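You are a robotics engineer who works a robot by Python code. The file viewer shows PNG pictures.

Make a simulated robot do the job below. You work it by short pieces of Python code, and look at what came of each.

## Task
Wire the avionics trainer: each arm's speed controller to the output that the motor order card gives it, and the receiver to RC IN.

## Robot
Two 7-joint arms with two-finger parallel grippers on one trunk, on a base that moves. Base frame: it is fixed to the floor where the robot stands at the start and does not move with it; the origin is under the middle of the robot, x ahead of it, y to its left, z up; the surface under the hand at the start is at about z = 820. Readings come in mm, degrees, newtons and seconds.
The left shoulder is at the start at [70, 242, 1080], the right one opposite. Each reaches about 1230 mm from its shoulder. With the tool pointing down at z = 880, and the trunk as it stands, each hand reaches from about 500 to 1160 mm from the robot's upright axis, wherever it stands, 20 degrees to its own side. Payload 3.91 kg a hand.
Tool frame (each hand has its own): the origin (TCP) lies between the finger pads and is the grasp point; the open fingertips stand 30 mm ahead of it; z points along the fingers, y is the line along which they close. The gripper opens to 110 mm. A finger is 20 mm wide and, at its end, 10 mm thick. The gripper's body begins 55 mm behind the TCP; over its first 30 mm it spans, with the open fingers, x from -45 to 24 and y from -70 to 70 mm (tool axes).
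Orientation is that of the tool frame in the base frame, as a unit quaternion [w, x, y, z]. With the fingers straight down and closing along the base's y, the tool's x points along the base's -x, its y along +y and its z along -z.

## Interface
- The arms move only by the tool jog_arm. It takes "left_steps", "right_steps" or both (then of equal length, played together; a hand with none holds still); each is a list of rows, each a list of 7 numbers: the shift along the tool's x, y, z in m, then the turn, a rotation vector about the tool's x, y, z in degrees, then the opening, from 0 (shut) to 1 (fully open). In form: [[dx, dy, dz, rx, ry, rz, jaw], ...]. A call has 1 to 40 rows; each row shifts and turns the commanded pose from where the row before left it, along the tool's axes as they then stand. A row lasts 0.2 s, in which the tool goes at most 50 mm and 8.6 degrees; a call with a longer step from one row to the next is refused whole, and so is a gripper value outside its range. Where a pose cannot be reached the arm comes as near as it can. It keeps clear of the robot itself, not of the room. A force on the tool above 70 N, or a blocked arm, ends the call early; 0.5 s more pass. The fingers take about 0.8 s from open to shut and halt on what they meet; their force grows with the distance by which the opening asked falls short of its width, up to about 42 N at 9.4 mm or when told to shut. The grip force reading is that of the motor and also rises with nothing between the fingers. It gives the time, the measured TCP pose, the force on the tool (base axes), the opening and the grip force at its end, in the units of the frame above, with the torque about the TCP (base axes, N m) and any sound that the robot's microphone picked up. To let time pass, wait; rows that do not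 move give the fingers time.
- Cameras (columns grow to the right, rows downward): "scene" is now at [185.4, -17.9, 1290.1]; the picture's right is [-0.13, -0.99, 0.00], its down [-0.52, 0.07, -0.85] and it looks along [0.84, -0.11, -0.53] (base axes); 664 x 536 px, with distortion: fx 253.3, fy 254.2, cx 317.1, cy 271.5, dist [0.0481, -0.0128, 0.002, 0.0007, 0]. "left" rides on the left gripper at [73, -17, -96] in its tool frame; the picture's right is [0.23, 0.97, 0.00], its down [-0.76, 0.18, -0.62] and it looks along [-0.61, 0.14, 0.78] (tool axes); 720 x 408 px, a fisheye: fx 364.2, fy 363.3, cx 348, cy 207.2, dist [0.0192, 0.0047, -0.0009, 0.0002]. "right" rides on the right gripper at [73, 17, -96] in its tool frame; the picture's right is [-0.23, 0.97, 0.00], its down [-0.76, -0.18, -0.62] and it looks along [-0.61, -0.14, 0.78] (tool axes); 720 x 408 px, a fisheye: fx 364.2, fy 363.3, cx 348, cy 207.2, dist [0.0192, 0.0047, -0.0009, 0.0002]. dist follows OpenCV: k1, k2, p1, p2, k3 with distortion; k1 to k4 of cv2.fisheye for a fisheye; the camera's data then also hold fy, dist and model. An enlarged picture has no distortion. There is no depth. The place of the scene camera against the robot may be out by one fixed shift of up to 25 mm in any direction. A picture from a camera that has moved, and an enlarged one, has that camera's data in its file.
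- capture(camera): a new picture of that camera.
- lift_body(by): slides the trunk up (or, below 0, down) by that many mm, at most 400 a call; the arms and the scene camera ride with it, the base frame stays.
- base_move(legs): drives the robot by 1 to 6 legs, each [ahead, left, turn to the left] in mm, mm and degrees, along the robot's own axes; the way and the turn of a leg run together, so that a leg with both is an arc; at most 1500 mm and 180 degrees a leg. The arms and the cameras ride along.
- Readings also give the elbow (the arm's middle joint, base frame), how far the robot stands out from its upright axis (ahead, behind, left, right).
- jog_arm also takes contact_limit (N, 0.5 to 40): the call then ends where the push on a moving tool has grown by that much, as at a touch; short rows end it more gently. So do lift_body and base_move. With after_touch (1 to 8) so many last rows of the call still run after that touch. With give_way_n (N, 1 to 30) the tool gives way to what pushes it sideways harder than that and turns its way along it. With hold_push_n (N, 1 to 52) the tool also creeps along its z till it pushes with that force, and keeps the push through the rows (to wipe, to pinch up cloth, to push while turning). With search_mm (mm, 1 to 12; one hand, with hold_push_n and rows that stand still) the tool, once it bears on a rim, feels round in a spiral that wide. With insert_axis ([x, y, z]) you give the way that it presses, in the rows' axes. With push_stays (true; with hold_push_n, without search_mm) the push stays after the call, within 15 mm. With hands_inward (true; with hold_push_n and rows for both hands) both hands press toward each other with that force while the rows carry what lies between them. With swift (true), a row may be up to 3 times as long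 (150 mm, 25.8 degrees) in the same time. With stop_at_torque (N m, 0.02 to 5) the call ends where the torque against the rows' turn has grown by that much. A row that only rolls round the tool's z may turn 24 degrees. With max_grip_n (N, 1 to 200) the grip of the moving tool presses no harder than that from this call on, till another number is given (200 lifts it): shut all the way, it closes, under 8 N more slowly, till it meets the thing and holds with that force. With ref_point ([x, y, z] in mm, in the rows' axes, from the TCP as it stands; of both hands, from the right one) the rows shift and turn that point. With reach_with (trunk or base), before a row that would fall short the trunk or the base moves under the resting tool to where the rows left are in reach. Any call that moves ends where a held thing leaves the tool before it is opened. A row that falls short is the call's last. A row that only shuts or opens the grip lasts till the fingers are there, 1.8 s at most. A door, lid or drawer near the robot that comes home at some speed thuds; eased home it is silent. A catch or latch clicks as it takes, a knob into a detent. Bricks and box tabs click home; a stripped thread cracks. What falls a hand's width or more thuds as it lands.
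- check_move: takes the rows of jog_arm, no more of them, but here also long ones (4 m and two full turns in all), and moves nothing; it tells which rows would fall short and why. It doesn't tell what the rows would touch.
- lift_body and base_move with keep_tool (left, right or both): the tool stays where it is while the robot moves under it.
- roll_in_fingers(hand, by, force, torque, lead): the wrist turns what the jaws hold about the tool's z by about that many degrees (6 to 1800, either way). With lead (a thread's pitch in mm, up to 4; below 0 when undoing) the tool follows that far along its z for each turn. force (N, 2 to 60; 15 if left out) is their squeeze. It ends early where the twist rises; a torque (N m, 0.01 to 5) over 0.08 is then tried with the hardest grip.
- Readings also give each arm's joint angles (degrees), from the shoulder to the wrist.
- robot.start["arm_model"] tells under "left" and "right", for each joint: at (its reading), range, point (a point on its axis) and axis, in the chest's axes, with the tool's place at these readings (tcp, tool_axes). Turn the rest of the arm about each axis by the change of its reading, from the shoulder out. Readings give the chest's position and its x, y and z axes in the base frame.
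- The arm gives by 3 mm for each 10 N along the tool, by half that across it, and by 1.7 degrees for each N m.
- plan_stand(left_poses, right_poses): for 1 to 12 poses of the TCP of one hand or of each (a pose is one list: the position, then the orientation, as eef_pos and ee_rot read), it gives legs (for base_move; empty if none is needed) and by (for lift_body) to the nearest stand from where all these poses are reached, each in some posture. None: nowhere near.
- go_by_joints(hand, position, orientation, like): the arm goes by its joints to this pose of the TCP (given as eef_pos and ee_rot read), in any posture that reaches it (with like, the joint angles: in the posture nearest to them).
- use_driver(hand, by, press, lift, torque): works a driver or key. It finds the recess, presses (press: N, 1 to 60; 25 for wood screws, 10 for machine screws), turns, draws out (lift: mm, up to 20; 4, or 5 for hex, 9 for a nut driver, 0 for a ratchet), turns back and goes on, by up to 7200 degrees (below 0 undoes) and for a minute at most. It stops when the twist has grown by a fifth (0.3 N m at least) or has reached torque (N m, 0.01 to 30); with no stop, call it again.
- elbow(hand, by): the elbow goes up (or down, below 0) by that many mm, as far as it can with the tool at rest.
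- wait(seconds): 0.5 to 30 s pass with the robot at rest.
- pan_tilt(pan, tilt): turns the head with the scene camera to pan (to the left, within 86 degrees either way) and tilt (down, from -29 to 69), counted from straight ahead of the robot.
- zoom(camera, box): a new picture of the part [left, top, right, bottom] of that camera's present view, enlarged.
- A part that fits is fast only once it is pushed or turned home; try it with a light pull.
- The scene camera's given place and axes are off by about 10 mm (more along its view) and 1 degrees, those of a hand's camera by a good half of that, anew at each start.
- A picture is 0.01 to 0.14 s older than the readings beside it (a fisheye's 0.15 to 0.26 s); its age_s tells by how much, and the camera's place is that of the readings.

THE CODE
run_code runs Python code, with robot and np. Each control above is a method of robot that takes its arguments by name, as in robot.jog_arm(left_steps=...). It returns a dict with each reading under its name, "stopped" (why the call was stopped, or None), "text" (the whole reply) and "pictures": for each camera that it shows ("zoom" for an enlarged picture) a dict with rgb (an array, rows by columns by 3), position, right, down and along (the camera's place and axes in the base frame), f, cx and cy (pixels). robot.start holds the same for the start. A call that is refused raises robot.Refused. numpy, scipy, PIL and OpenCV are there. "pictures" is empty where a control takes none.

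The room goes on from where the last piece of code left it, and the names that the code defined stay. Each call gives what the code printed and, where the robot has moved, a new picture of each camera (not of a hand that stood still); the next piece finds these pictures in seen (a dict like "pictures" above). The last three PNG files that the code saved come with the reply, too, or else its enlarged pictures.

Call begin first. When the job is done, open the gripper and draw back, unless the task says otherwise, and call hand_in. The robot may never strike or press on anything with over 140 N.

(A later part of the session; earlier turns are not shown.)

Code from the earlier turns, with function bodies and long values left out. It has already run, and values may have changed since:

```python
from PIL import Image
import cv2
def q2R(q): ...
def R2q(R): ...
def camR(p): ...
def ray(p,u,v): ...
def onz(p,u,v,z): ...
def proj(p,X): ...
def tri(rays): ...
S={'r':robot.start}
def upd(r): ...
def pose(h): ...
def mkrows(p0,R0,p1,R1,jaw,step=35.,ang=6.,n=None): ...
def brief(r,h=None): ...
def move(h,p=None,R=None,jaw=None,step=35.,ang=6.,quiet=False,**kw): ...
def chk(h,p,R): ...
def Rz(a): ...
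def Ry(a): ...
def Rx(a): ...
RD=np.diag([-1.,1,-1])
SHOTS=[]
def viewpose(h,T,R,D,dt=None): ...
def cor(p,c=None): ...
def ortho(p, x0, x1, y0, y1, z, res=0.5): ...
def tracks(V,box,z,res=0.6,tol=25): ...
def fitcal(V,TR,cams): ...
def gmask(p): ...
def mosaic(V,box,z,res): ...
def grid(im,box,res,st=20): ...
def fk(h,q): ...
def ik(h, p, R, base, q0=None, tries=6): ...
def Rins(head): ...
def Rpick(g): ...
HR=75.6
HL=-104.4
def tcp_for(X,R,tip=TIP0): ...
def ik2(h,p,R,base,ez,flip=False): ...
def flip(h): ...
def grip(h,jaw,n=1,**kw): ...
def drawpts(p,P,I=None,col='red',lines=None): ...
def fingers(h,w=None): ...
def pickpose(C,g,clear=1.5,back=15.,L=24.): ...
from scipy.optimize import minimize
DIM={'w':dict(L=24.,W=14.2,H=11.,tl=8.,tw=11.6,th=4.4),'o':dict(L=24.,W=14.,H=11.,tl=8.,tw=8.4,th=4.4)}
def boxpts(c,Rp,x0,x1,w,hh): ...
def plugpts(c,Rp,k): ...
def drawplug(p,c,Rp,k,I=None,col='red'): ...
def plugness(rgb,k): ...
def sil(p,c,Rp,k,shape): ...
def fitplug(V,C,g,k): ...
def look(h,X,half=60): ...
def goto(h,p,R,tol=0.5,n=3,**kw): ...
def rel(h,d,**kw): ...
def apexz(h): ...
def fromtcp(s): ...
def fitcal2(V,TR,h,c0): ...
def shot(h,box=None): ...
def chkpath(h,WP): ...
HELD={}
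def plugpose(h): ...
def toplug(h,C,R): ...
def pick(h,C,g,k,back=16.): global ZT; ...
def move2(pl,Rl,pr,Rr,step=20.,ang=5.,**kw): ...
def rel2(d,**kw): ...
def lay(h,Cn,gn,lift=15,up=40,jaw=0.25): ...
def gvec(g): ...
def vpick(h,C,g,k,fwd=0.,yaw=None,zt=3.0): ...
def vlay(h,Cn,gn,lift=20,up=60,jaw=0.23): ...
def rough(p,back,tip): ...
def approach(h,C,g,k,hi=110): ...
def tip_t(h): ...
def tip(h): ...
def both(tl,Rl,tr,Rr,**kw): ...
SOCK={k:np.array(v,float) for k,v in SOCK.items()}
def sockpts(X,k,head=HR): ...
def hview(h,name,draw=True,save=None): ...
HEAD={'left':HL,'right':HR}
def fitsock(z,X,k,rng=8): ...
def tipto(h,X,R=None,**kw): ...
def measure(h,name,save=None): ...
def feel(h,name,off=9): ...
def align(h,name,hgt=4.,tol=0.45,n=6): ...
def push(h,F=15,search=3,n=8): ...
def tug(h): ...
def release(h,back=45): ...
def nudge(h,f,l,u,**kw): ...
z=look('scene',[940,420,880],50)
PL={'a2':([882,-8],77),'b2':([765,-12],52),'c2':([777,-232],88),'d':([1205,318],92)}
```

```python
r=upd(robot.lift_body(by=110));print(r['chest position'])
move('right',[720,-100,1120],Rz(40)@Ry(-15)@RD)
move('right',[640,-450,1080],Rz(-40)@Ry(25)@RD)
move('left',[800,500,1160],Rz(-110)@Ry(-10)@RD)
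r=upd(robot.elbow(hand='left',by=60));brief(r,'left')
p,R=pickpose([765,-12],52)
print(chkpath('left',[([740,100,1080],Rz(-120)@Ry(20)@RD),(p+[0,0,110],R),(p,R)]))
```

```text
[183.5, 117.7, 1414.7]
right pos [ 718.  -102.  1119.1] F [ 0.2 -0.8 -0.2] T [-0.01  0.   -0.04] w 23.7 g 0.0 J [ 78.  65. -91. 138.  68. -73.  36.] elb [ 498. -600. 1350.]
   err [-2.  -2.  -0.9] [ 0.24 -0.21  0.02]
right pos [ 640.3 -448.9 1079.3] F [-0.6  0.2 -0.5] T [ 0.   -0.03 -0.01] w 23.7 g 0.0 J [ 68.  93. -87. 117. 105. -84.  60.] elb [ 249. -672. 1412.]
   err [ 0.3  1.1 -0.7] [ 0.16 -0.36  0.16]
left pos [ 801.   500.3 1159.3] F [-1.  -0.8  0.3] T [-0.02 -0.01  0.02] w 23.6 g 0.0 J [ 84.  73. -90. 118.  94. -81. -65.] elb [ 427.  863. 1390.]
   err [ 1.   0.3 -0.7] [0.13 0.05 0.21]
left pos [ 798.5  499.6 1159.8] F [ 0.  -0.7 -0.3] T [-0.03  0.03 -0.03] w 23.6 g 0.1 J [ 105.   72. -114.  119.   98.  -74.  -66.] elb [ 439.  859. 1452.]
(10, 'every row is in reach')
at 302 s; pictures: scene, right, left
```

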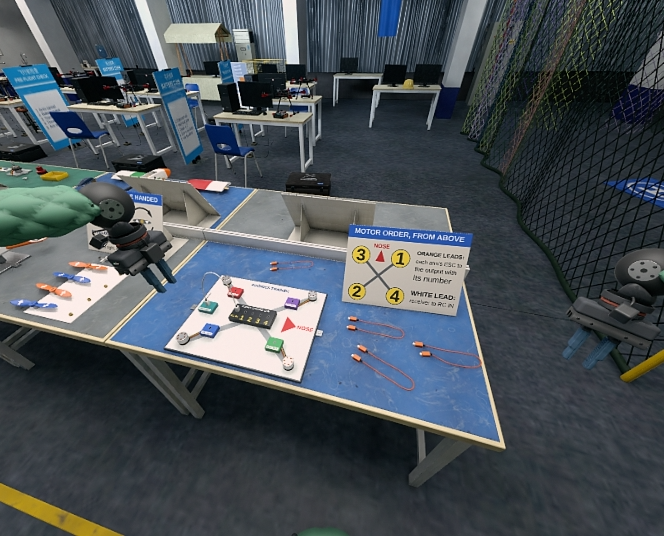

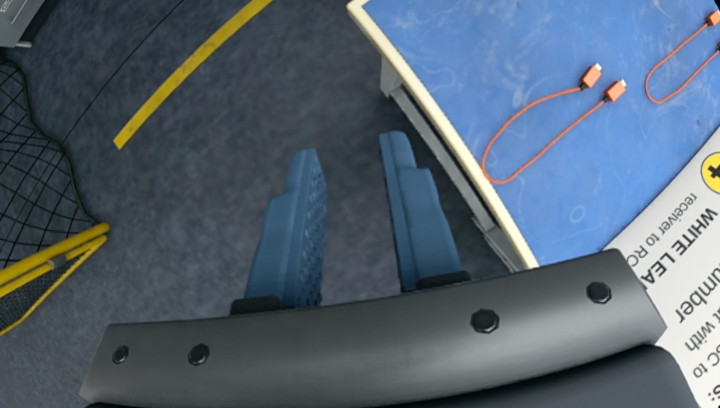

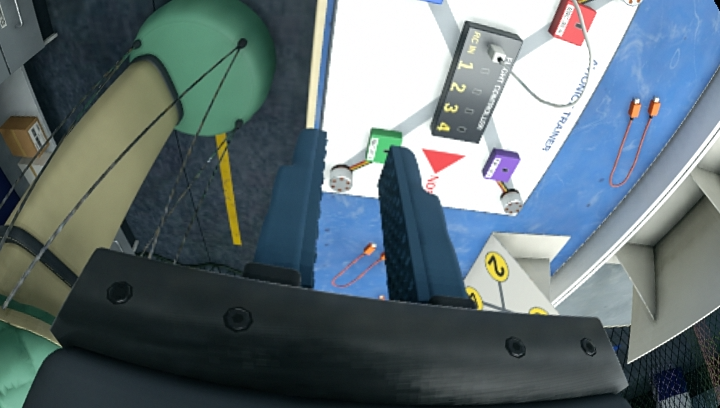

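```python
move('left',[740,100,1080],Rz(-120)@Ry(20)@RD)
C,g=approach('left',np.array([765,-12,825.5]),52,'o')
```

```text
left pos [ 741.4   99.2 1080.4] F [ 0.1 -0.6 -0.4] T [0. 0. 0.] w 23.6 g 0.1 J [  97.   20. -115.  122.   77.  -86.  -17.] elb [ 754.  507. 1463.]
   err [ 1.4 -0.8  0.4] [ 0.04 -0.16 -0.33]
every row is in reach
left pos [749.7 -28.5 881.7] F [ 0.3  0.2 -0.2] T [ 0.    0.01 -0.01] w 29.7 g 0.1 J [  84.  -13. -134.   93.   66. -102.  -12.] elb [ 753.  208. 1335.]
   err [-1.85  0.71 -0.2 ] [ 0.03  0.17 -0.06]
plug [763.58  -3.73  53.81] fill 0.904
at 309 s; pictures: scene, left, z.png
```

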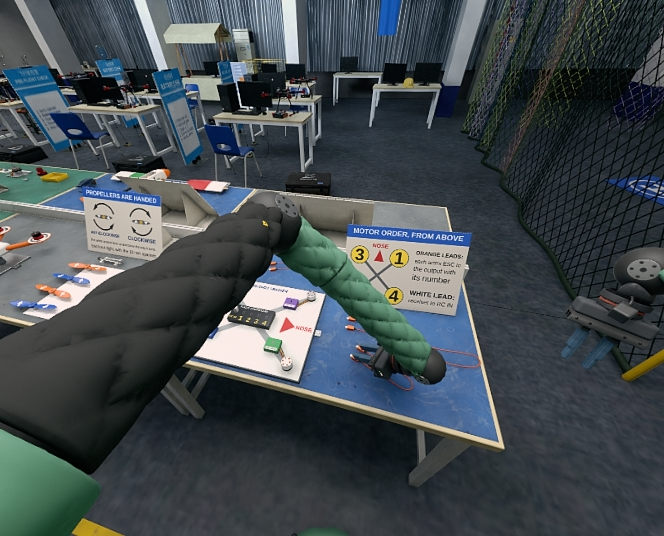

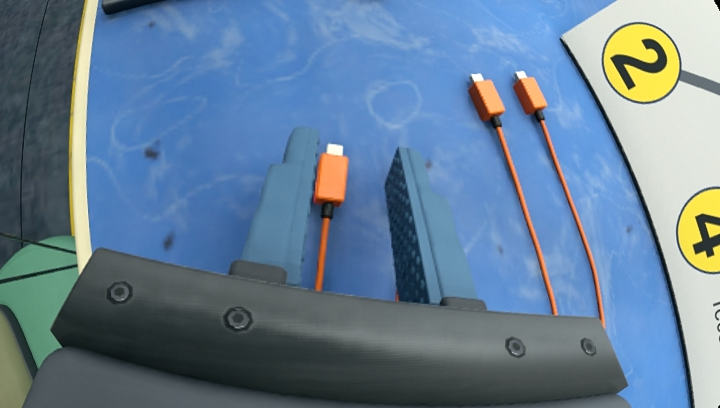

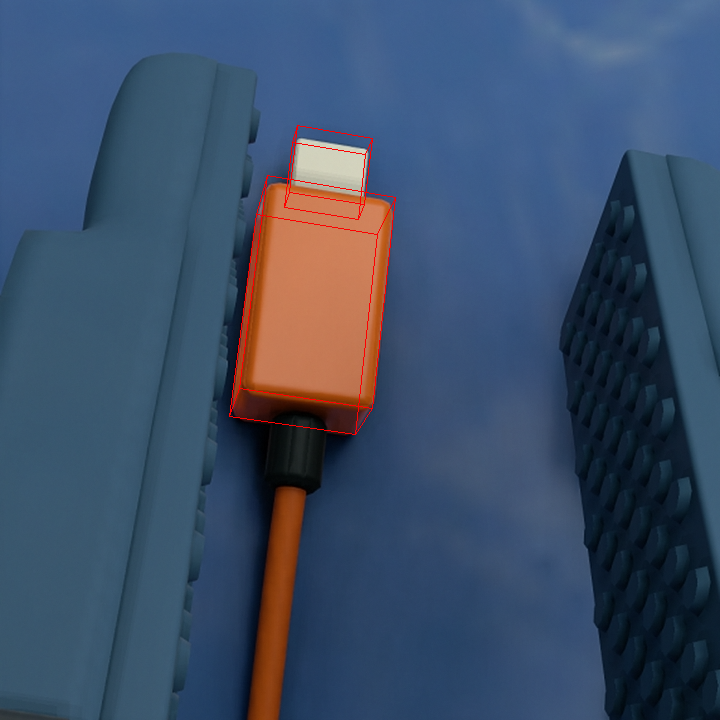

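```python
DIM['o'].update(L=23.6,tl=7.4,tw=8.0,W=13.9)
if pick('left',C,g,'o'):
    rel('left',[0,0,25],step=10)
    R=Rz(-122)@Ry(15)@RD
    tipto('left',[700,45,860],R,step=12,ang=4);brief(S['r'],'left')
    R=Rz(-115)@Ry(-5)@RD
    tipto('left',[660,50,865],R,step=12,ang=4);brief(S['r'],'left')
    z=look('scene',[730,-40,830],60);Image.fromarray(z['rgb']).save('z.png')
```

```text
left pos [752.1 -24.  850. ] F [-0.3  0.1 -0.4] T [ 0.02  0.01 -0.04] w 29.7 g 0.1 J [  80.  -12. -133.   90.   63. -104.  -12.] elb [ 748.  222. 1294.]
   err [ 2.01 -1.84 -1.9 ] [ 0.1  -0.37 -0.11]
plug [763.88  -5.57  53.59] fill 0.892
left pos [749.1 -23.9 846.5] F [-0.2  0.4  0.4] T [-0.02 -0.03  0.  ] w 29.7 g 0.2 J [  79.  -12. -133.   90.   63. -104.  -12.] elb [ 749.  224. 1289.]
STOPPED stopped in row 11 (left hand): the force on the tool changed by as much as was asked; the commanded pose now lies on the row's line, as far along as the tool got
   err [ 0.  -0.2  5.1] [0. 0. 0.]
touch apex z 821.1426508648686
plug [765.74  -4.35  53.84] fill 0.909
  trim [ 2.86 -0.38 -0.23] 0.39
plug [763.99  -4.85  53.81] fill 0.895
  trim [ 0.9  -0.89  1.47] 0.39
plug [764.71  -5.91  54.15] fill 0.921
  trim [-0.36  0.18 -0.53] 0.26
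left pos [751.9 -23.4 846.4] F [0.  0.  0.4] T [ 0.01 -0.02  0.  ] w 12.7 g 42.1 J [  79.  -12. -133.   90.   63. -104.  -12.] elb [ 750.  223. 1289.]
in hand [-4.69 -0.52 31.05] front gap 4.245760905552142 apex clear 0.5078457222457473
left pos [749.9 -24.9 872. ] F [-0.1  0.5 -1.7] T [ 0.02 -0.03  0.  ] w 12.7 g 42.0 J [  81.  -11. -132.   92.   64. -105.  -12.] elb [ 753.  228. 1307.]
   err [-2.  -1.5  0.6] [0. 0. 0.]
left pos [690.4  32.  903.2] F [ 0.2 -0.4  0.2] T [-0.03 -0.01  0.04] w 12.7 g 41.7 J [  81.   12. -119.  113.   64.  -80.  -13.] elb [ 763.  435. 1309.]
left pos [660.1  46.9 912.2] F [ 0.  -0.3  1.1] T [-0.03  0.02  0.01] w 12.7 g 42.1 J [  77.   22. -114.  119.   65.  -66.  -12.] elb [ 734.  530. 1280.]
at 322 s; pictures: scene, left, left_grip.png, z.png
```

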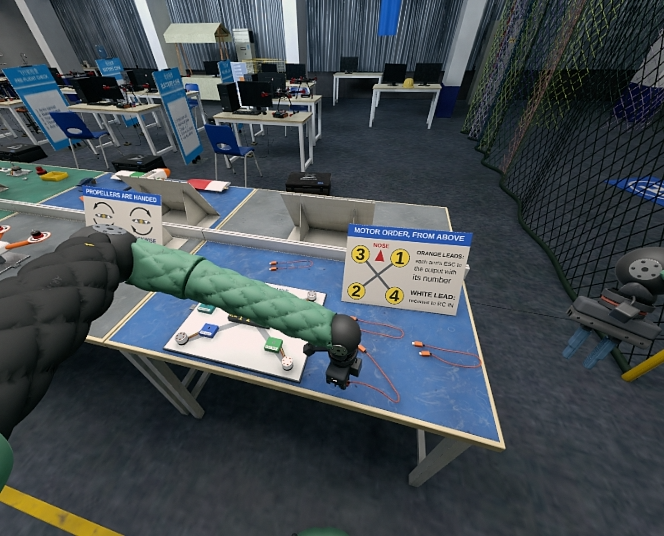

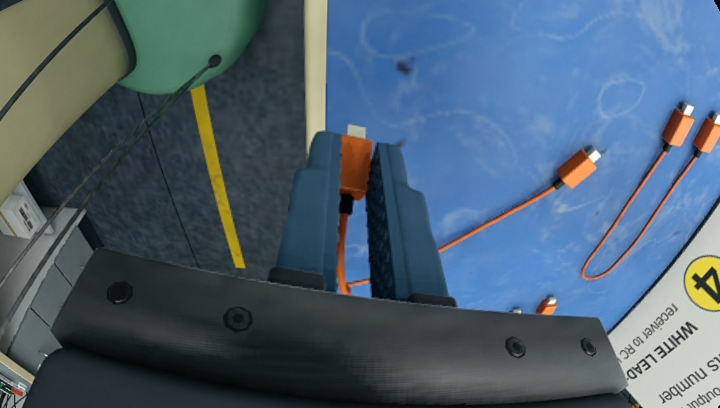

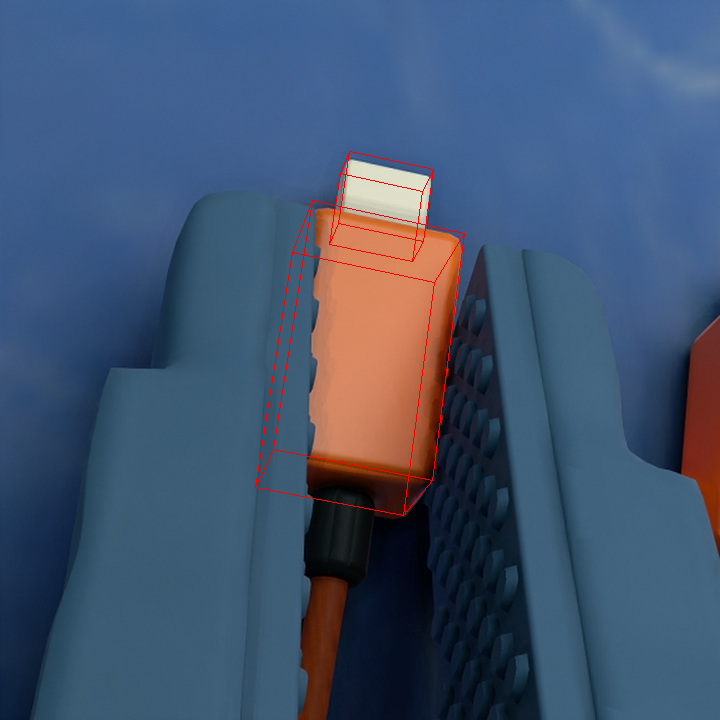

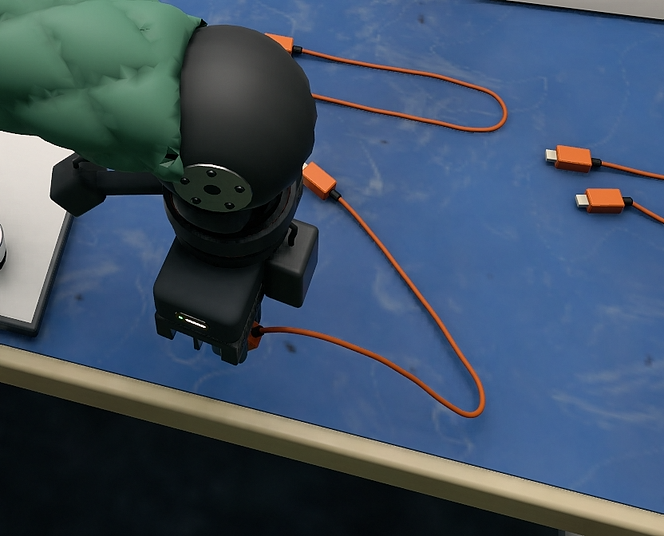

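```python
C,g=rough(shot('left'),(560,182),(598,152))
for a in [50,140,205]: move('right',[680,-330,1060],Rz(a)@RD,ang=8,quiet=True)
brief(S['r'],'right')
p,R=pickpose(C,g)
print(chkpath('right',[(p+[0,-100,130],R),(p+[0,0,60],R),(p,R)]))
print([ik2('right',p,R,(166,110,0,1420),ez,True) for ez in (-300,-200,-100)])
```

```text
rough [798.74 -27.39 826.  ] 41.658689246895506
right pos [ 679.9 -330.8 1060.7] F [-0.3 -0.6 -0.2] T [ 0.01 -0.01  0.  ] w 23.7 g 0.1 J [  69.   85.  -90.  131.   74.  -76. -156.] elb [ 326. -665. 1384.]
(7, 'every row is in reach')
[array([  27.,   54.,  -71.,  115.,    6.,  -27., -134.]), array([  55.,   55., -106.,  115.,  -18.,  -29.,  -95.]), array([  79.,   45., -137.,  115.,  -34.,  -37.,  -64.])]
at 329 s; pictures: scene, right
```

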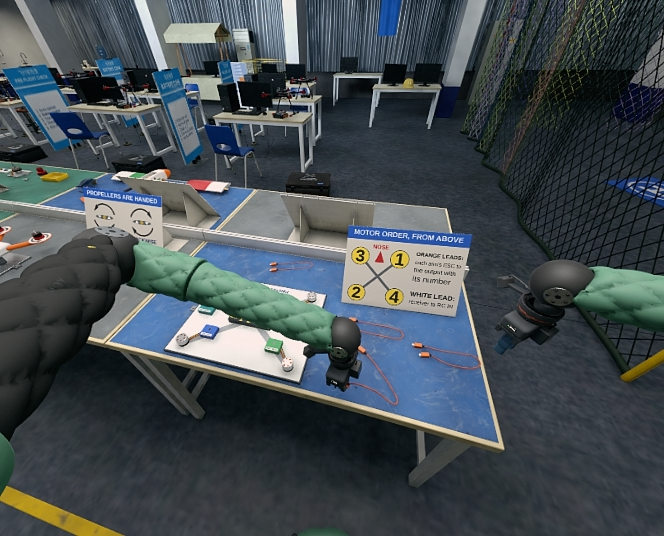

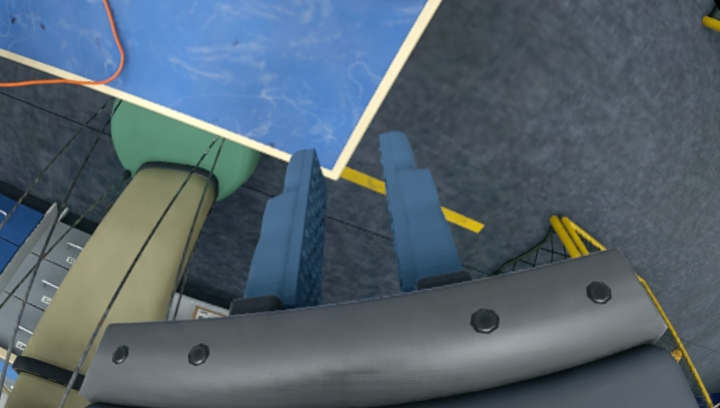

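```python
tipto('left',[658,55,862],Rz(-115)@Ry(-25)@RD,step=10,ang=4)
move('right',p+[0,-100,130],R,jaw=0.27)
C,g=approach('right',C,g,'o',hi=70)
z=look('scene',[730,-20,880],60);Image.fromarray(z['rgb']).save('z2.png')
```

```text
right pos [ 782.3 -140.2  974.7] F [-1.2  0.7 -0.3] T [ 0.02 -0.01  0.04] w 29.8 g 0.0 J [  48.   71.  -86.  126.   14.  -23. -128.] elb [ 401. -627. 1278.]
   err [-0.13  1.71 -2.2 ] [-0.27  0.29 -0.03]
every row is in reach
right pos [784.2 -41.7 881. ] F [-0.3  0.8 -1.2] T [-0.01 -0.06 -0.03] w 29.8 g 0.0 J [  39.   57.  -83.  119.    0.  -29. -122.] elb [ 449. -564. 1168.]
   err [ 1.77  0.21 -0.9 ] [-0.22  0.14 -0.01]
plug [797.57 -28.01  37.44] fill 0.953
at 335 s; pictures: scene, right, left, z.png, z2.png
```

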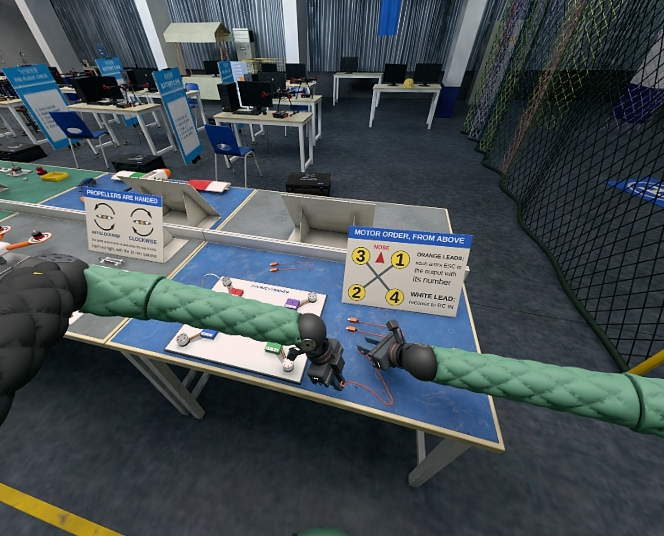

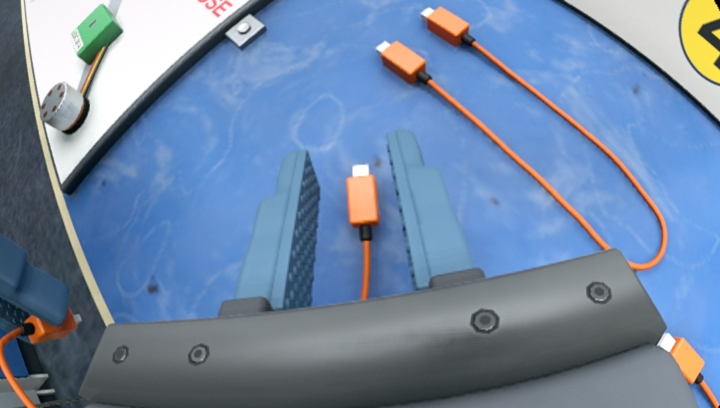

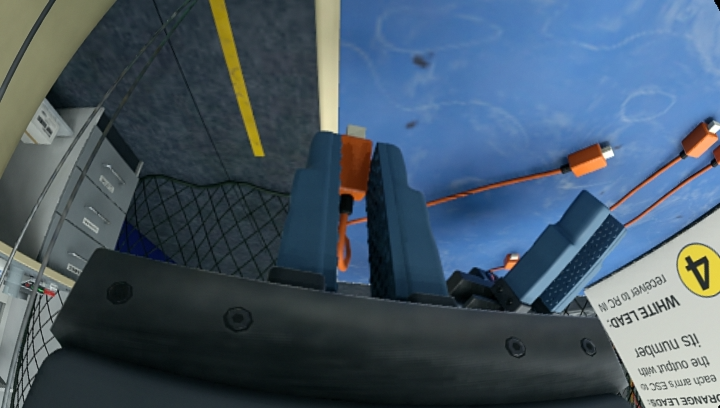

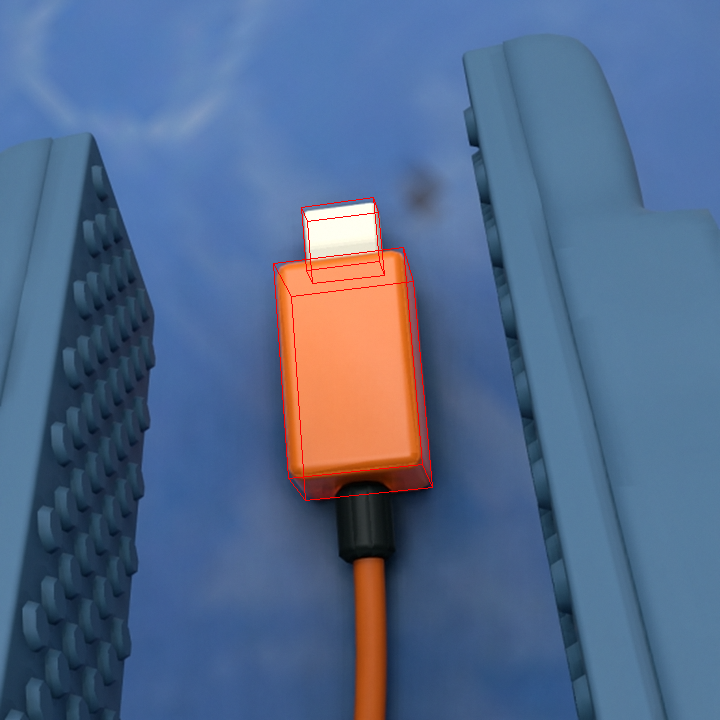

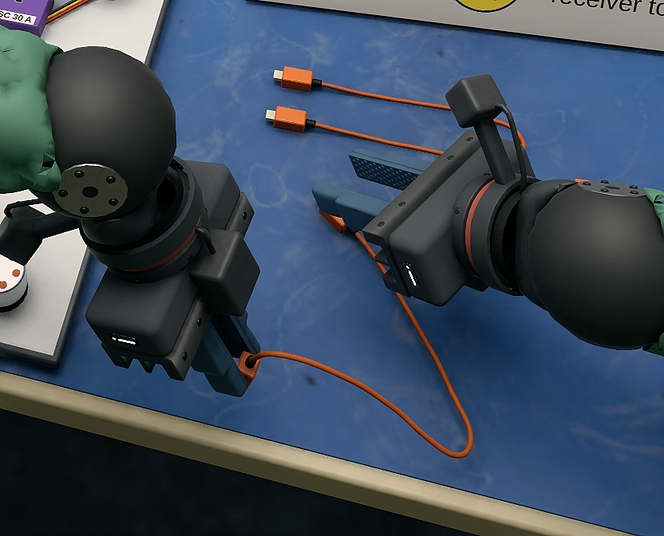

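```python
if pick('right',C,g,'o'):
    rel('right',[0,0,30],step=10)
    ok=both([690,130,950],Rins(HL),[770,-50,950],Rz(205)@Ry(25)@RD,step=15)
    if ok: ok=both([720,170,960],Rins(HL),[740,-20,960],Rz(140)@Ry(-5)@RD)
    if ok: ok=both([770,230,950],Rins(HL),[760,40,960],Rins(HR))
    z=look('scene',tip('right')/2+tip('left')/2,70);Image.fromarray(z['rgb']).save('z.png')
```

```text
right pos [779.  -43.6 853.1] F [0.7 0.3 0.3] T [-0.06 -0.02  0.  ] w 29.8 g 0.2 J [  33.   55.  -79.  117.   -6.  -31. -118.] elb [ 432. -554. 1137.]
   err [-0.44 -1.71  1.2 ] [-0.11 -0.28  0.08]
plug [797.76 -28.51  37.17] fill 0.946
right pos [778.7 -40.  844.7] F [-0.2 -0.2 -0.5] T [0. 0. 0.] w 29.8 g 0.0 J [  32.   55.  -79.  116.   -7.  -31. -117.] elb [ 432. -549. 1130.]
STOPPED stopped in row 9 (right hand): the force on the tool changed by as much as was asked; the commanded pose now lies on the row's line, as far along as the tool got
   err [-0.1  0.9  5.3] [ 0.08 -0.08 -0.11]
touch apex z 819.3364264370241
plug [797.29 -26.08  37.  ] fill 0.959
  trim [ 0.25 -0.43 -0.73] 0.15
right pos [778.6 -39.1 846.7] F [-0.4 -0.2  0. ] T [-0.05  0.02  0.  ] w 13.0 g 41.4 J [  32.   55.  -79.  116.   -7.  -31. -117.] elb [ 430. -550. 1132.]
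in hand [-4.87  0.43 31.18] front gap 4.242837284919812 apex clear 1.6682132185120508
right pos [778.9 -39.9 876.9] F [-0.2  0.4  0.1] T [ 0.    0.   -0.01] w 13.0 g 42.0 J [  35.   56.  -80.  119.   -4.  -33. -118.] elb [ 436. -558. 1149.]
   err [ 0.3 -0.8  0.2] [0. 0. 0.]
left pos [693.8 150.8 993. ] F [-0.7  0.1  0.2] T [-0.03 -0.03  0.02] w 12.7 g 42.2 J [  74.   47. -105.  124.   83.  -43.  -32.] elb [ 615.  726. 1300.]
right pos [747.8 -62.2 989.9] F [0.2 0.2 0.3] T [-0.02  0.   -0.01] w 12.9 g 42.7 J [  55.   58.  -84.  132.   39.  -69. -125.] elb [ 506. -566. 1234.]
left pos [ 728.   190.8 1002. ] F [0.5 0.6 0.8] T [0.   0.02 0.01] w 12.7 g 41.9 J [  76.   50. -105.  122.   91.  -45.  -41.] elb [ 597.  750. 1317.]
right pos [ 738.5  -17.7 1006.4] F [-0.1  0.1  0.2] T [0.01 0.03 0.  ] w 12.9 g 42.1 J [ 51.  46. -72. 124.  67. -93. -67.] elb [ 563. -493. 1175.]
left pos [772.8 251.  992.4] F [0.1 0.1 0.4] T [-0.01  0.01  0.01] w 12.7 g 42.1 J [  75.   54. -103.  116.   99.  -46.  -54.] elb [ 569.  773. 1320.]
right pos [ 755.4   19.1 1000.8] F [ 0.5  0.  -0.2] T [ 0.04 -0.01 -0.04] w 12.6 g 41.9 J [ 32.  49. -55. 125.  62. -64. -14.] elb [ 462. -516. 1112.]
at 353 s; pictures: scene, right, left, right_grip.png, z.png
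```

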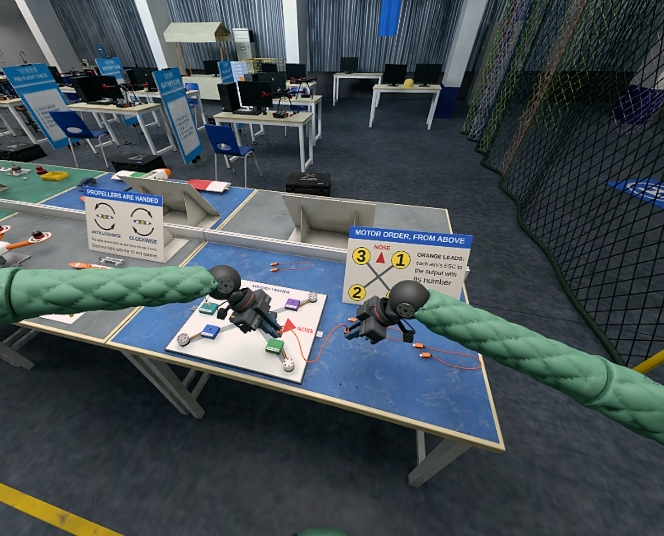

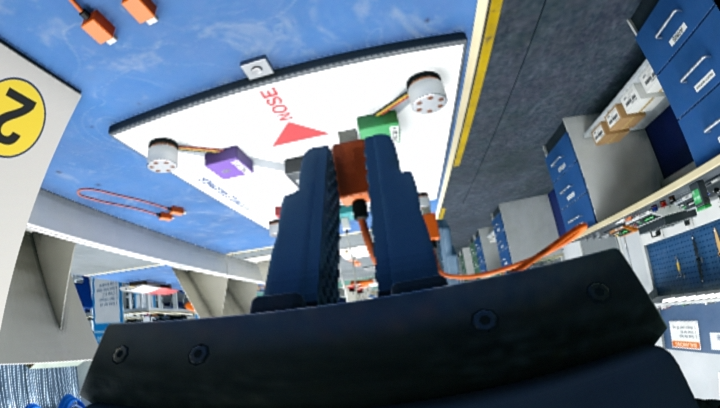

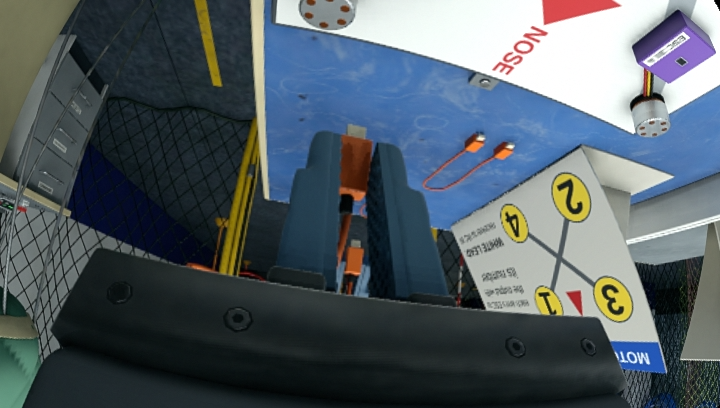

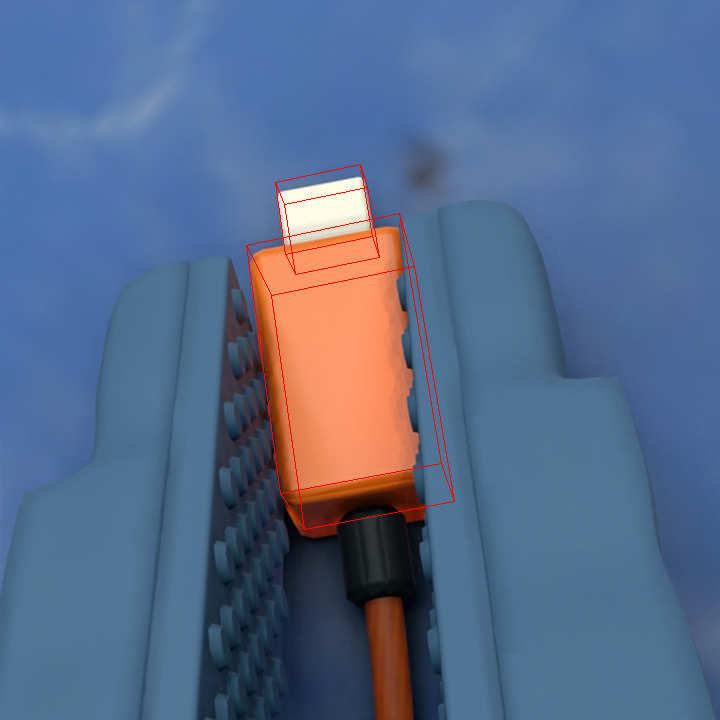

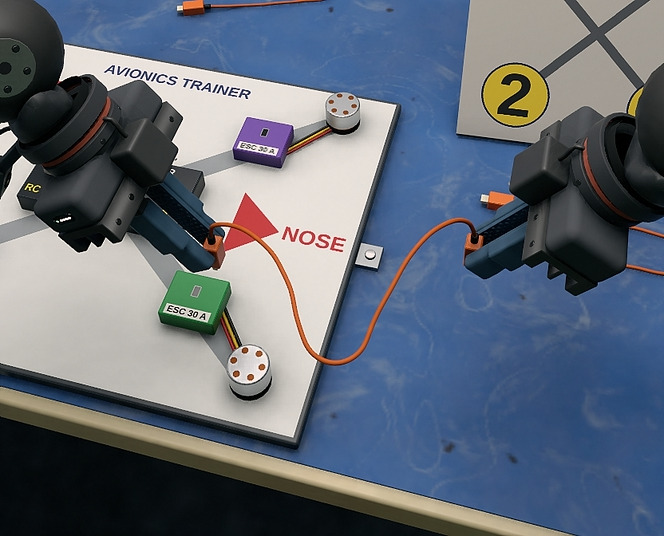

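```python
def refine(h,z):
    H=HELD[h];k=H['k'];p,R=z['tcp'];q=cor(z);M=cv2.GaussianBlur(plugness(z['rgb'],k),(0,0),1.0)
    D=DIM[k];c0=p+R@H['c'];Rp=R@H['R']
    roi=np.zeros(M.shape,np.uint8);P=boxpts(c0,Rp,D['L']/2+2.5,D['L']/2+D['tl']+5,D['tw']+5,D['th']+1)
    cv2.fillConvexPoly(roi,cv2.convexHull(proj(q,P).astype(np.int32)),1)
    def cost(x):
        m=np.zeros(M.shape,np.uint8);uv=proj(q,plugpts(c0+Rp@[x[0],x[1],0],Rp,k)[1]);cv2.fillConvexPoly(m,cv2.convexHull((uv*16).astype(np.int32)),255,cv2.LINE_AA,4)
        return -(m/255*(M-.5)*roi).sum()
    s=minimize(cost,[0,0],method='Nelder-Mead',options=dict(initial_simplex=[[0,0],[-1,0],[0,.6]],xatol=.02,fatol=1))
    print(h,'refine',s.x);H['c']=H['c']+H['R']@[s.x[0]+0.15,s.x[1],0]
def lastgrip(h):
    c=[s for s in SHOTS if s['cam']==h and s.get('model') is None and s['tcp'][0][2]<850][-1];return fromtcp(c)
for h in ['left','right']: refine(h,lastgrip(h))
for k in ['red','blue','green','purple']: SOCK[k][2]=849.0
both(SOCK['green']+[0,0,60],Rins(HL),[810,65,950],Rins(HR))
tipto('left',SOCK['green']+[0,0,12],step=10)
X,yaw,sc=measure('left','green')
z=look('scene',tip('right')/2+tip('left')/2,60);Image.fromarray(z['rgb']).save('z.png')
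```

```text
left refine [-0.75  0.04]
right refine [-1.06  0.11]
left pos [815.1 282.4 950.5] F [-0.1  0.7  0.3] T [-0.02  0.01 -0.03] w 12.7 g 41.2 J [  72.   53. -102.  108.  103.  -48.  -62.] elb [ 566.  767. 1301.]
right pos [803.3  44.7 991.7] F [-1.  -0.4  0.3] T [-0.01  0.01  0.  ] w 12.6 g 41.9 J [ 36.  44. -56. 119.  62. -66. -16.] elb [ 500. -480. 1092.]
left green socket [810.08 263.45 849.  ] yaw 75.6 score 0.94 socket-tip (fwd,left,up) [ -0.59  -1.45 -11.53]
at 355 s; pictures: scene, right, left, left.png, z.png
```

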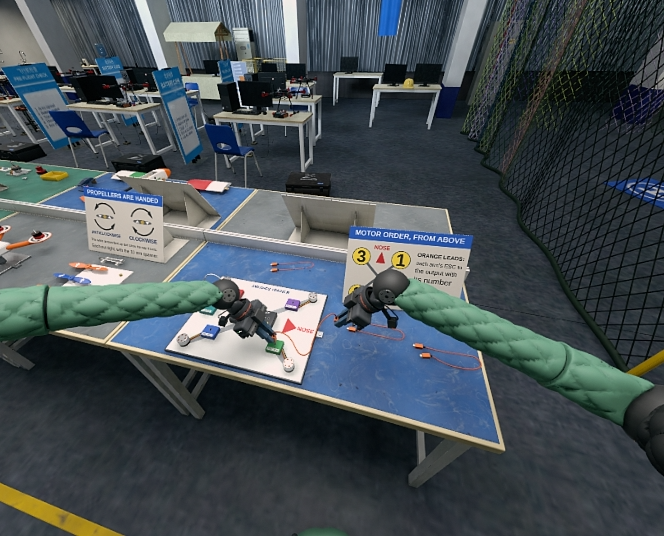

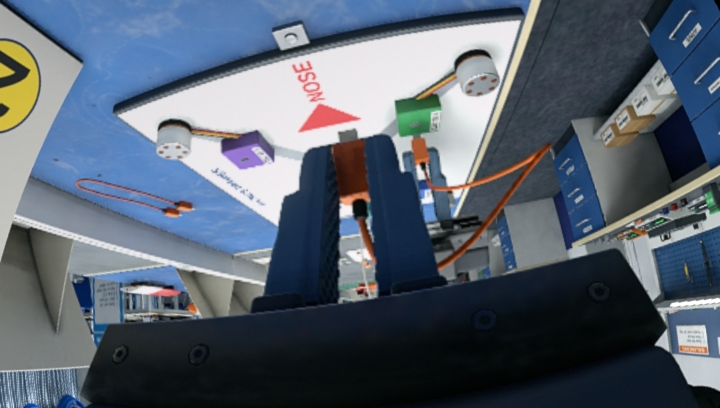

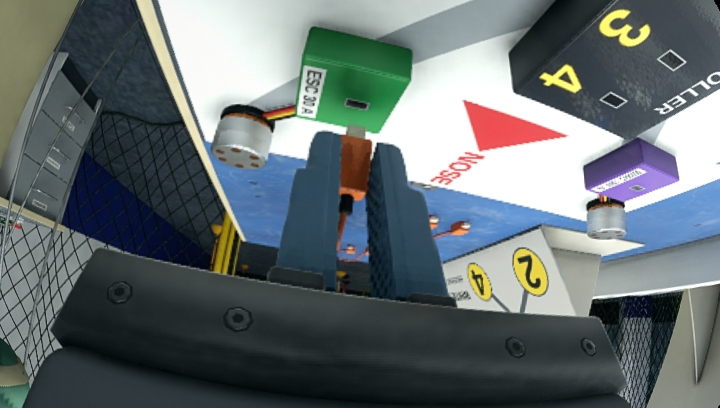

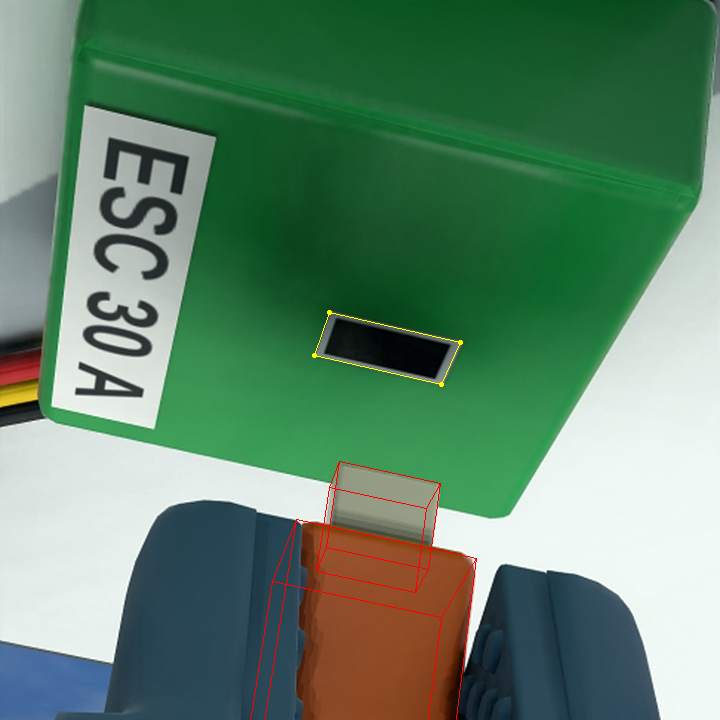

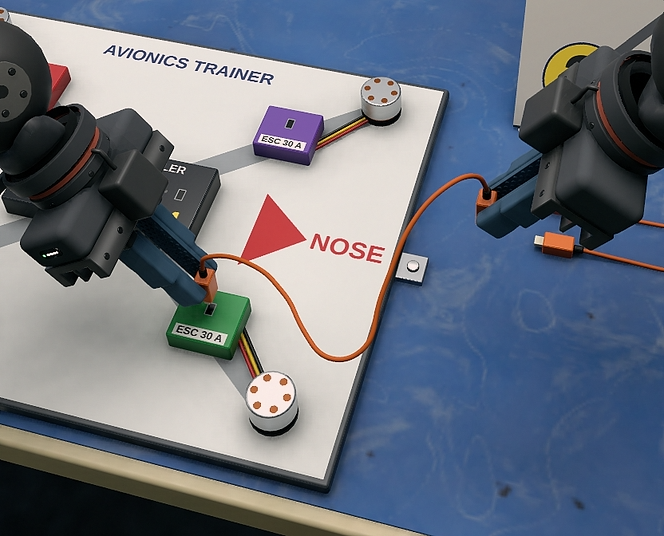

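```python
def seat(h,name,off=8.5):
    X,yaw,sc=measure(h,name)
    if sc<0.5: print('socket not seen');return False
    p,R=pose(h);move(h,p+(X+gvec(HEAD[h])*off+[0,0,6]-tip(h)),Rins(HEAD[h]),step=5,quiet=True)
    r=rel(h,[0,0,-13],step=0.7,contact_limit=2.5,quiet=True)
    if not r['stopped']: print('no touch');return False
    t=tip(h);print('tip at touch',t)
    if abs(t[2]-SOCK[name][2])>3.5: print('odd height');return False
    SOCK[name][2]=t[2]
    X,yaw,sc=measure(h,name)
    if sc<0.5: print('socket not seen');return False
    SOCK[name]=X;e=X-t
    rel(h,[0,0,2.5],quiet=True);rel(h,[e[0],e[1],0],step=3,quiet=True)
    r=rel(h,[0,0,-7],step=0.6,contact_limit=4,quiet=True)
    print('tip-socket',tip(h)-X);hview(h,name,draw=False,save='in.png');return True
seat('left','green')
```

```text
left green socket [810.09 263.45 849.  ] yaw 75.6 score 0.94 socket-tip (fwd,left,up) [ -0.59  -1.45 -11.53]
left pos [813.  274.3 892.2] F [ 1.1 -0.2  1.2] T [-0.06 -0.06 -0.01] w 12.7 g 42.3 J [  68.   50. -103.  104.  102.  -44.  -65.] elb [ 579.  750. 1276.]
STOPPED stopped in row 11 (left hand): the force on the tool changed by as much as was asked; the commanded pose now lies on the row's line, as far along as the tool got
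   err [0.9 0.3 8.8] [-0.07  0.04 -0.17]
tip at touch [807.54 253.32 850.83]
left green socket [809.33 261.88 850.83] yaw 75.4 score 0.95 socket-tip (fwd,left,up) [-8.74 -0.4   0.  ]
left pos [815.1 281.4 891.4] F [-0.4  0.7 -1. ] T [ 0.07 -0.01 -0.01] w 12.7 g 41.6 J [  68.   51. -102.  104.  102.  -45.  -66.] elb [ 575.  755. 1273.]
STOPPED stopped in row 11 (left hand): the force on the tool changed by as much as was asked; the commanded pose now lies on the row's line, as far along as the tool got
   err [-1.6 -1.4  4.8] [ 0.09  0.07 -0.03]
tip-socket [ 0.33 -1.35 -0.86]
at 363 s; pictures: scene, left, left.png, in.png
```

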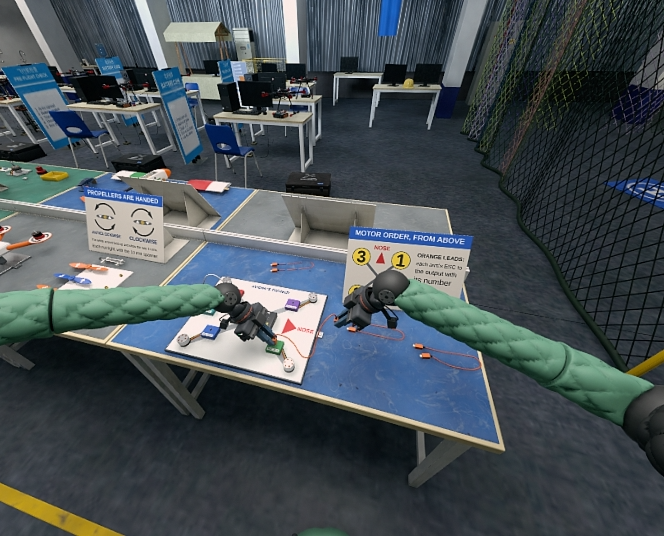

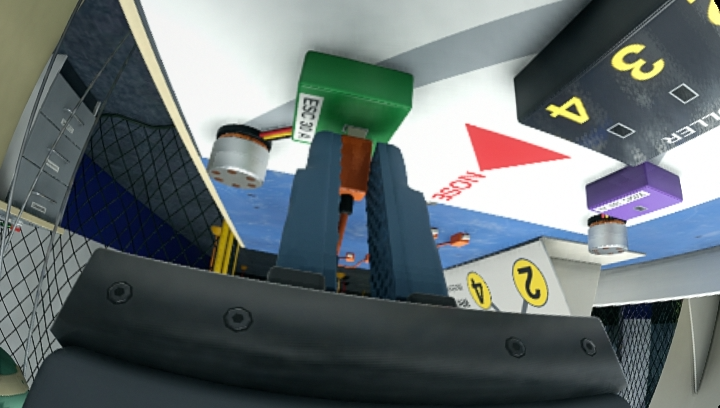

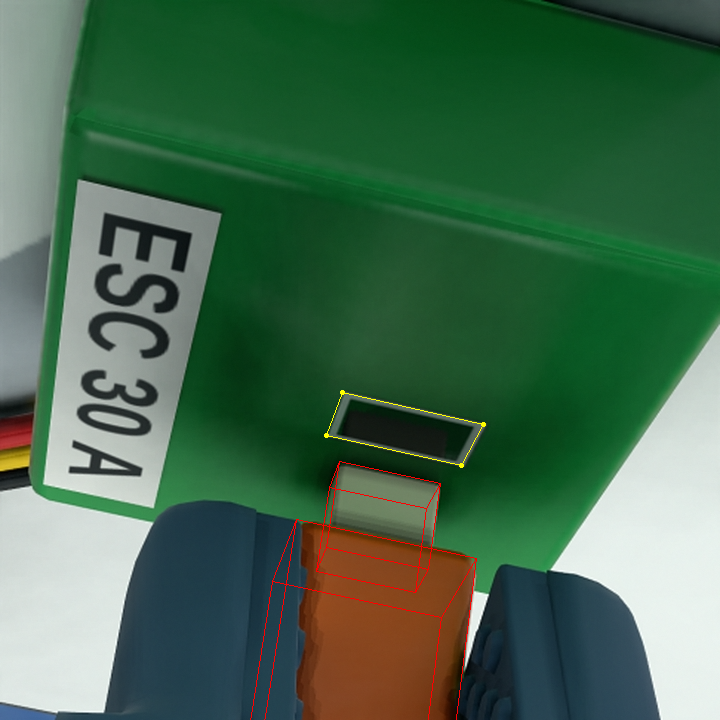

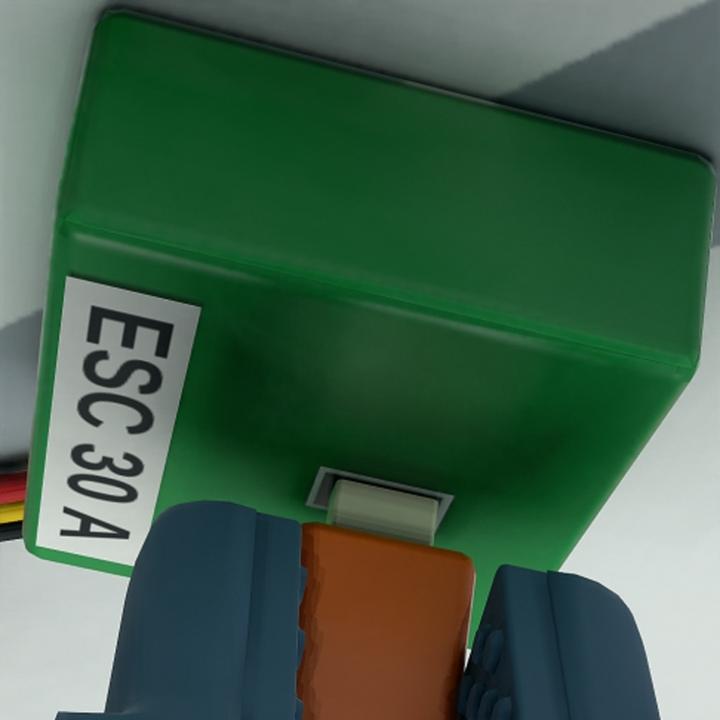

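```python
def finish(h,name,back=80):
    r=push(h);print('depth',tip(h)-SOCK[name]);hview(h,name,draw=False,save='home.png')
    if 'snap' in r['text'] and tug(h):
        release(h,back);return True
    print('NOT FINISHED');return False
if finish('left','green'):
    rel('left',[-60,90,70])
z=look('scene',[840,220,880],60);Image.fromarray(z['rgb']).save('z.png')
```

```text
["left joints allow a turn about the tool's z of: [100.0, -280.0]", 'the left tool went since the first touch: [0.7, 2.0, -6.3]', 'heard: snap', 'stopped in row 8 (left hand): it sank and bears again, or is held from two sides; the commanded pose is now the measured one']
left pos [817.7 284.6 882.9] F [-1.   1.6  1.4] T [ 0.04  0.02 -0.03] w 12.7 g 42.4 J [  65.   51. -100.  102.  107.  -45.  -73.] elb [ 564.  752. 1259.]
STOPPED stopped in row 8 (left hand): it sank and bears again, or is held from two sides; the commanded pose is now the measured one
  >> heard: snap
depth [ 2.05 -0.7  -7.85]
left pos [817.5 284.5 883. ] F [ 0.4  2.  -1.5] T [ 0.11 -0.04  0.01] w 12.7 g 41.7 J [  65.   51. -100.  102.  107.  -45.  -72.] elb [ 564.  752. 1259.]
STOPPED stopped in row 7 (left hand): the force on the tool changed by as much as was asked; the commanded pose now lies on the row's line, as far along as the tool got
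   err [-0.2 -0.1 -2.9] [ 0.33 -0.02  0.07]
tug: held [-0.16  0.12 -0.04]
left pos [829.2 332.6 946.2] F [-0.2 -0.2  0.6] T [0.   0.01 0.01] w 23.6 g 0.1 J [ 68.  56. -97. 104. 110. -51. -74.] elb [ 540.  788. 1292.]
   err [-0.48 -0.42  1.03] [ 0.1  -0.06  0.11]
left pos [ 770.4  421.9 1017. ] F [-1.2 -0.9 -0.9] T [ 0.03 -0.01 -0.02] w 23.6 g 0.0 J [ 70.  70. -95. 113. 113. -56. -77.] elb [ 444.  852. 1344.]
   err [ 1.2 -0.7  0.8] [-0.1   0.06 -0.11]
at 373 s; pictures: scene, left, home.png, z.png
```

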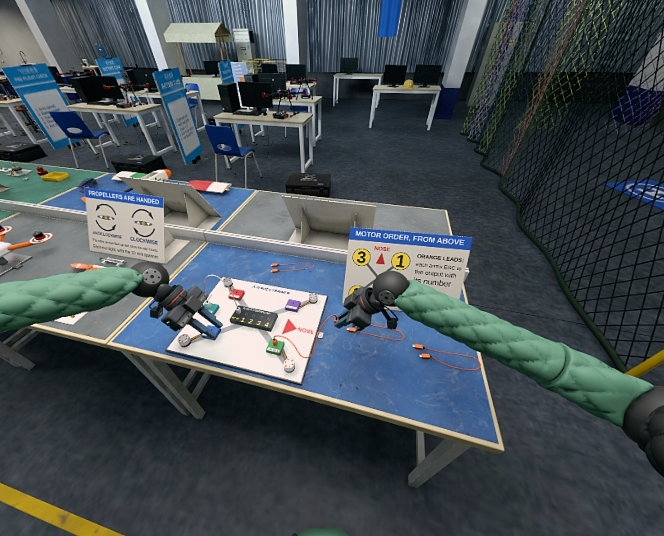

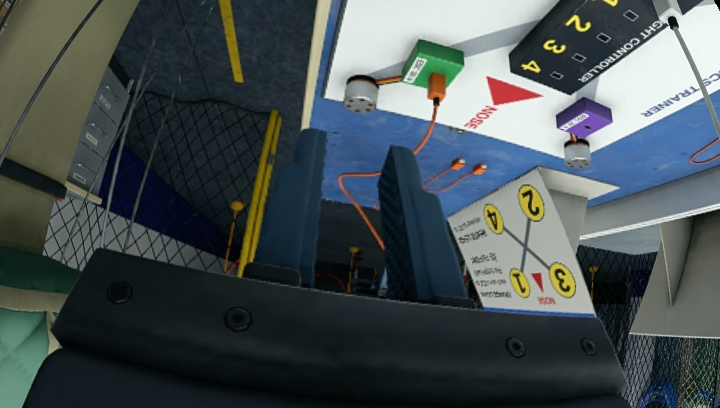

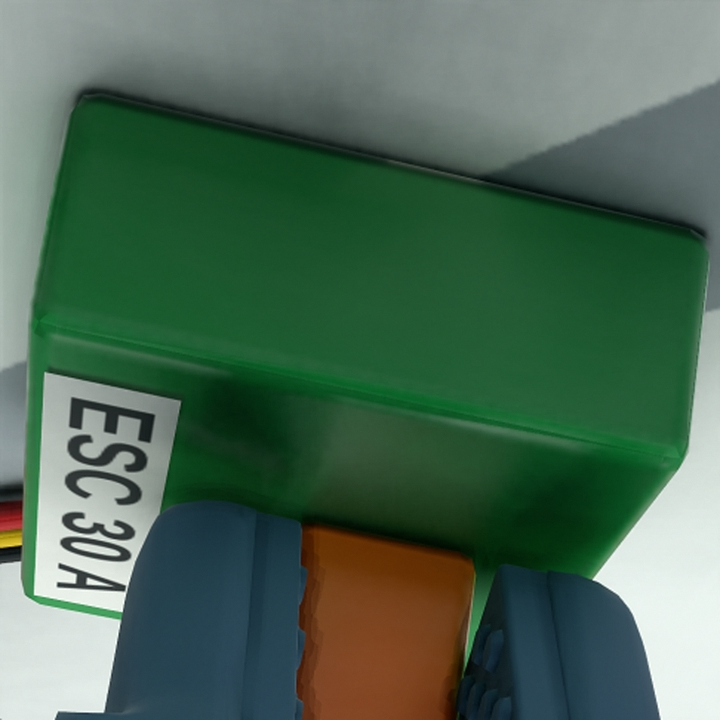

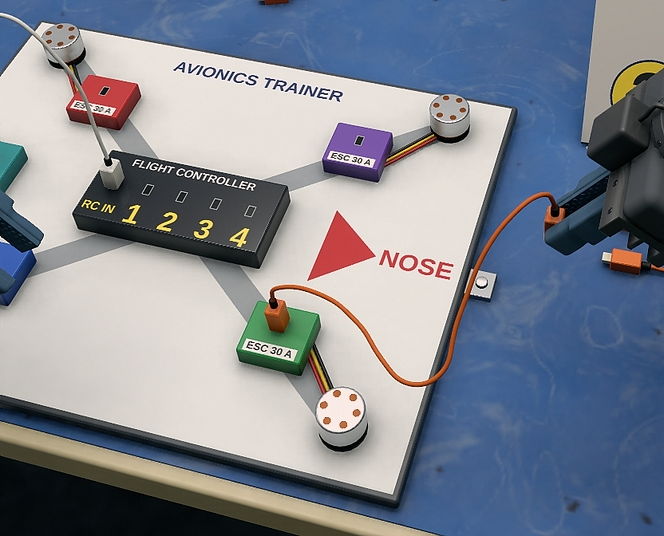

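```python
rel('left',[-20,130,80])
r=upd(robot.elbow(hand='right',by=180));brief(r,'right')
for X in [[870,150,945],[915,250,940],[933,350,930]]:
    tipto('right',X,step=15);brief(S['r'],'right')
z=look('scene',[870,300,900],60);Image.fromarray(z['rgb']).save('z.png')
```

```text
left pos [ 749.9  554.1 1095.3] F [ 0.8  0.2 -0.5] T [ 0.02 -0.02  0.  ] w 23.6 g 0.0 J [ 72.  82. -89. 113. 120. -68. -87.] elb [ 340.  886. 1382.]
   err [-0.5  2.2 -1.7] [0. 0. 0.]
right pos [803.3  44.9 991.4] F [ 1.1  0.2 -0.5] T [ 0.01  0.   -0.01] w 12.6 g 41.6 J [ 67.  50. -94. 119.  68. -44.  -4.] elb [ 590. -515. 1270.]
right pos [863.9 129.2 987.6] F [-0.8 -0.5 -0.7] T [ 0.    0.01 -0.03] w 12.6 g 41.7 J [ 68.  39. -93. 109.  70. -45.  -3.] elb [ 653. -437. 1249.]
right pos [910.5 229.6 981.2] F [ 0.5 -0.3 -0.8] T [-0.01  0.01 -0.01] w 12.6 g 42.0 J [ 69.  27. -92.  99.  70. -46.  -2.] elb [ 706. -345. 1234.]
right pos [927.4 328.7 972. ] F [-0.2 -0.6 -0.1] T [ 0.   -0.03 -0.01] w 12.6 g 42.4 J [ 69.  17. -93.  90.  69. -46.   0.] elb [ 732. -250. 1222.]
at 383 s; pictures: scene, right, left, z.png
```

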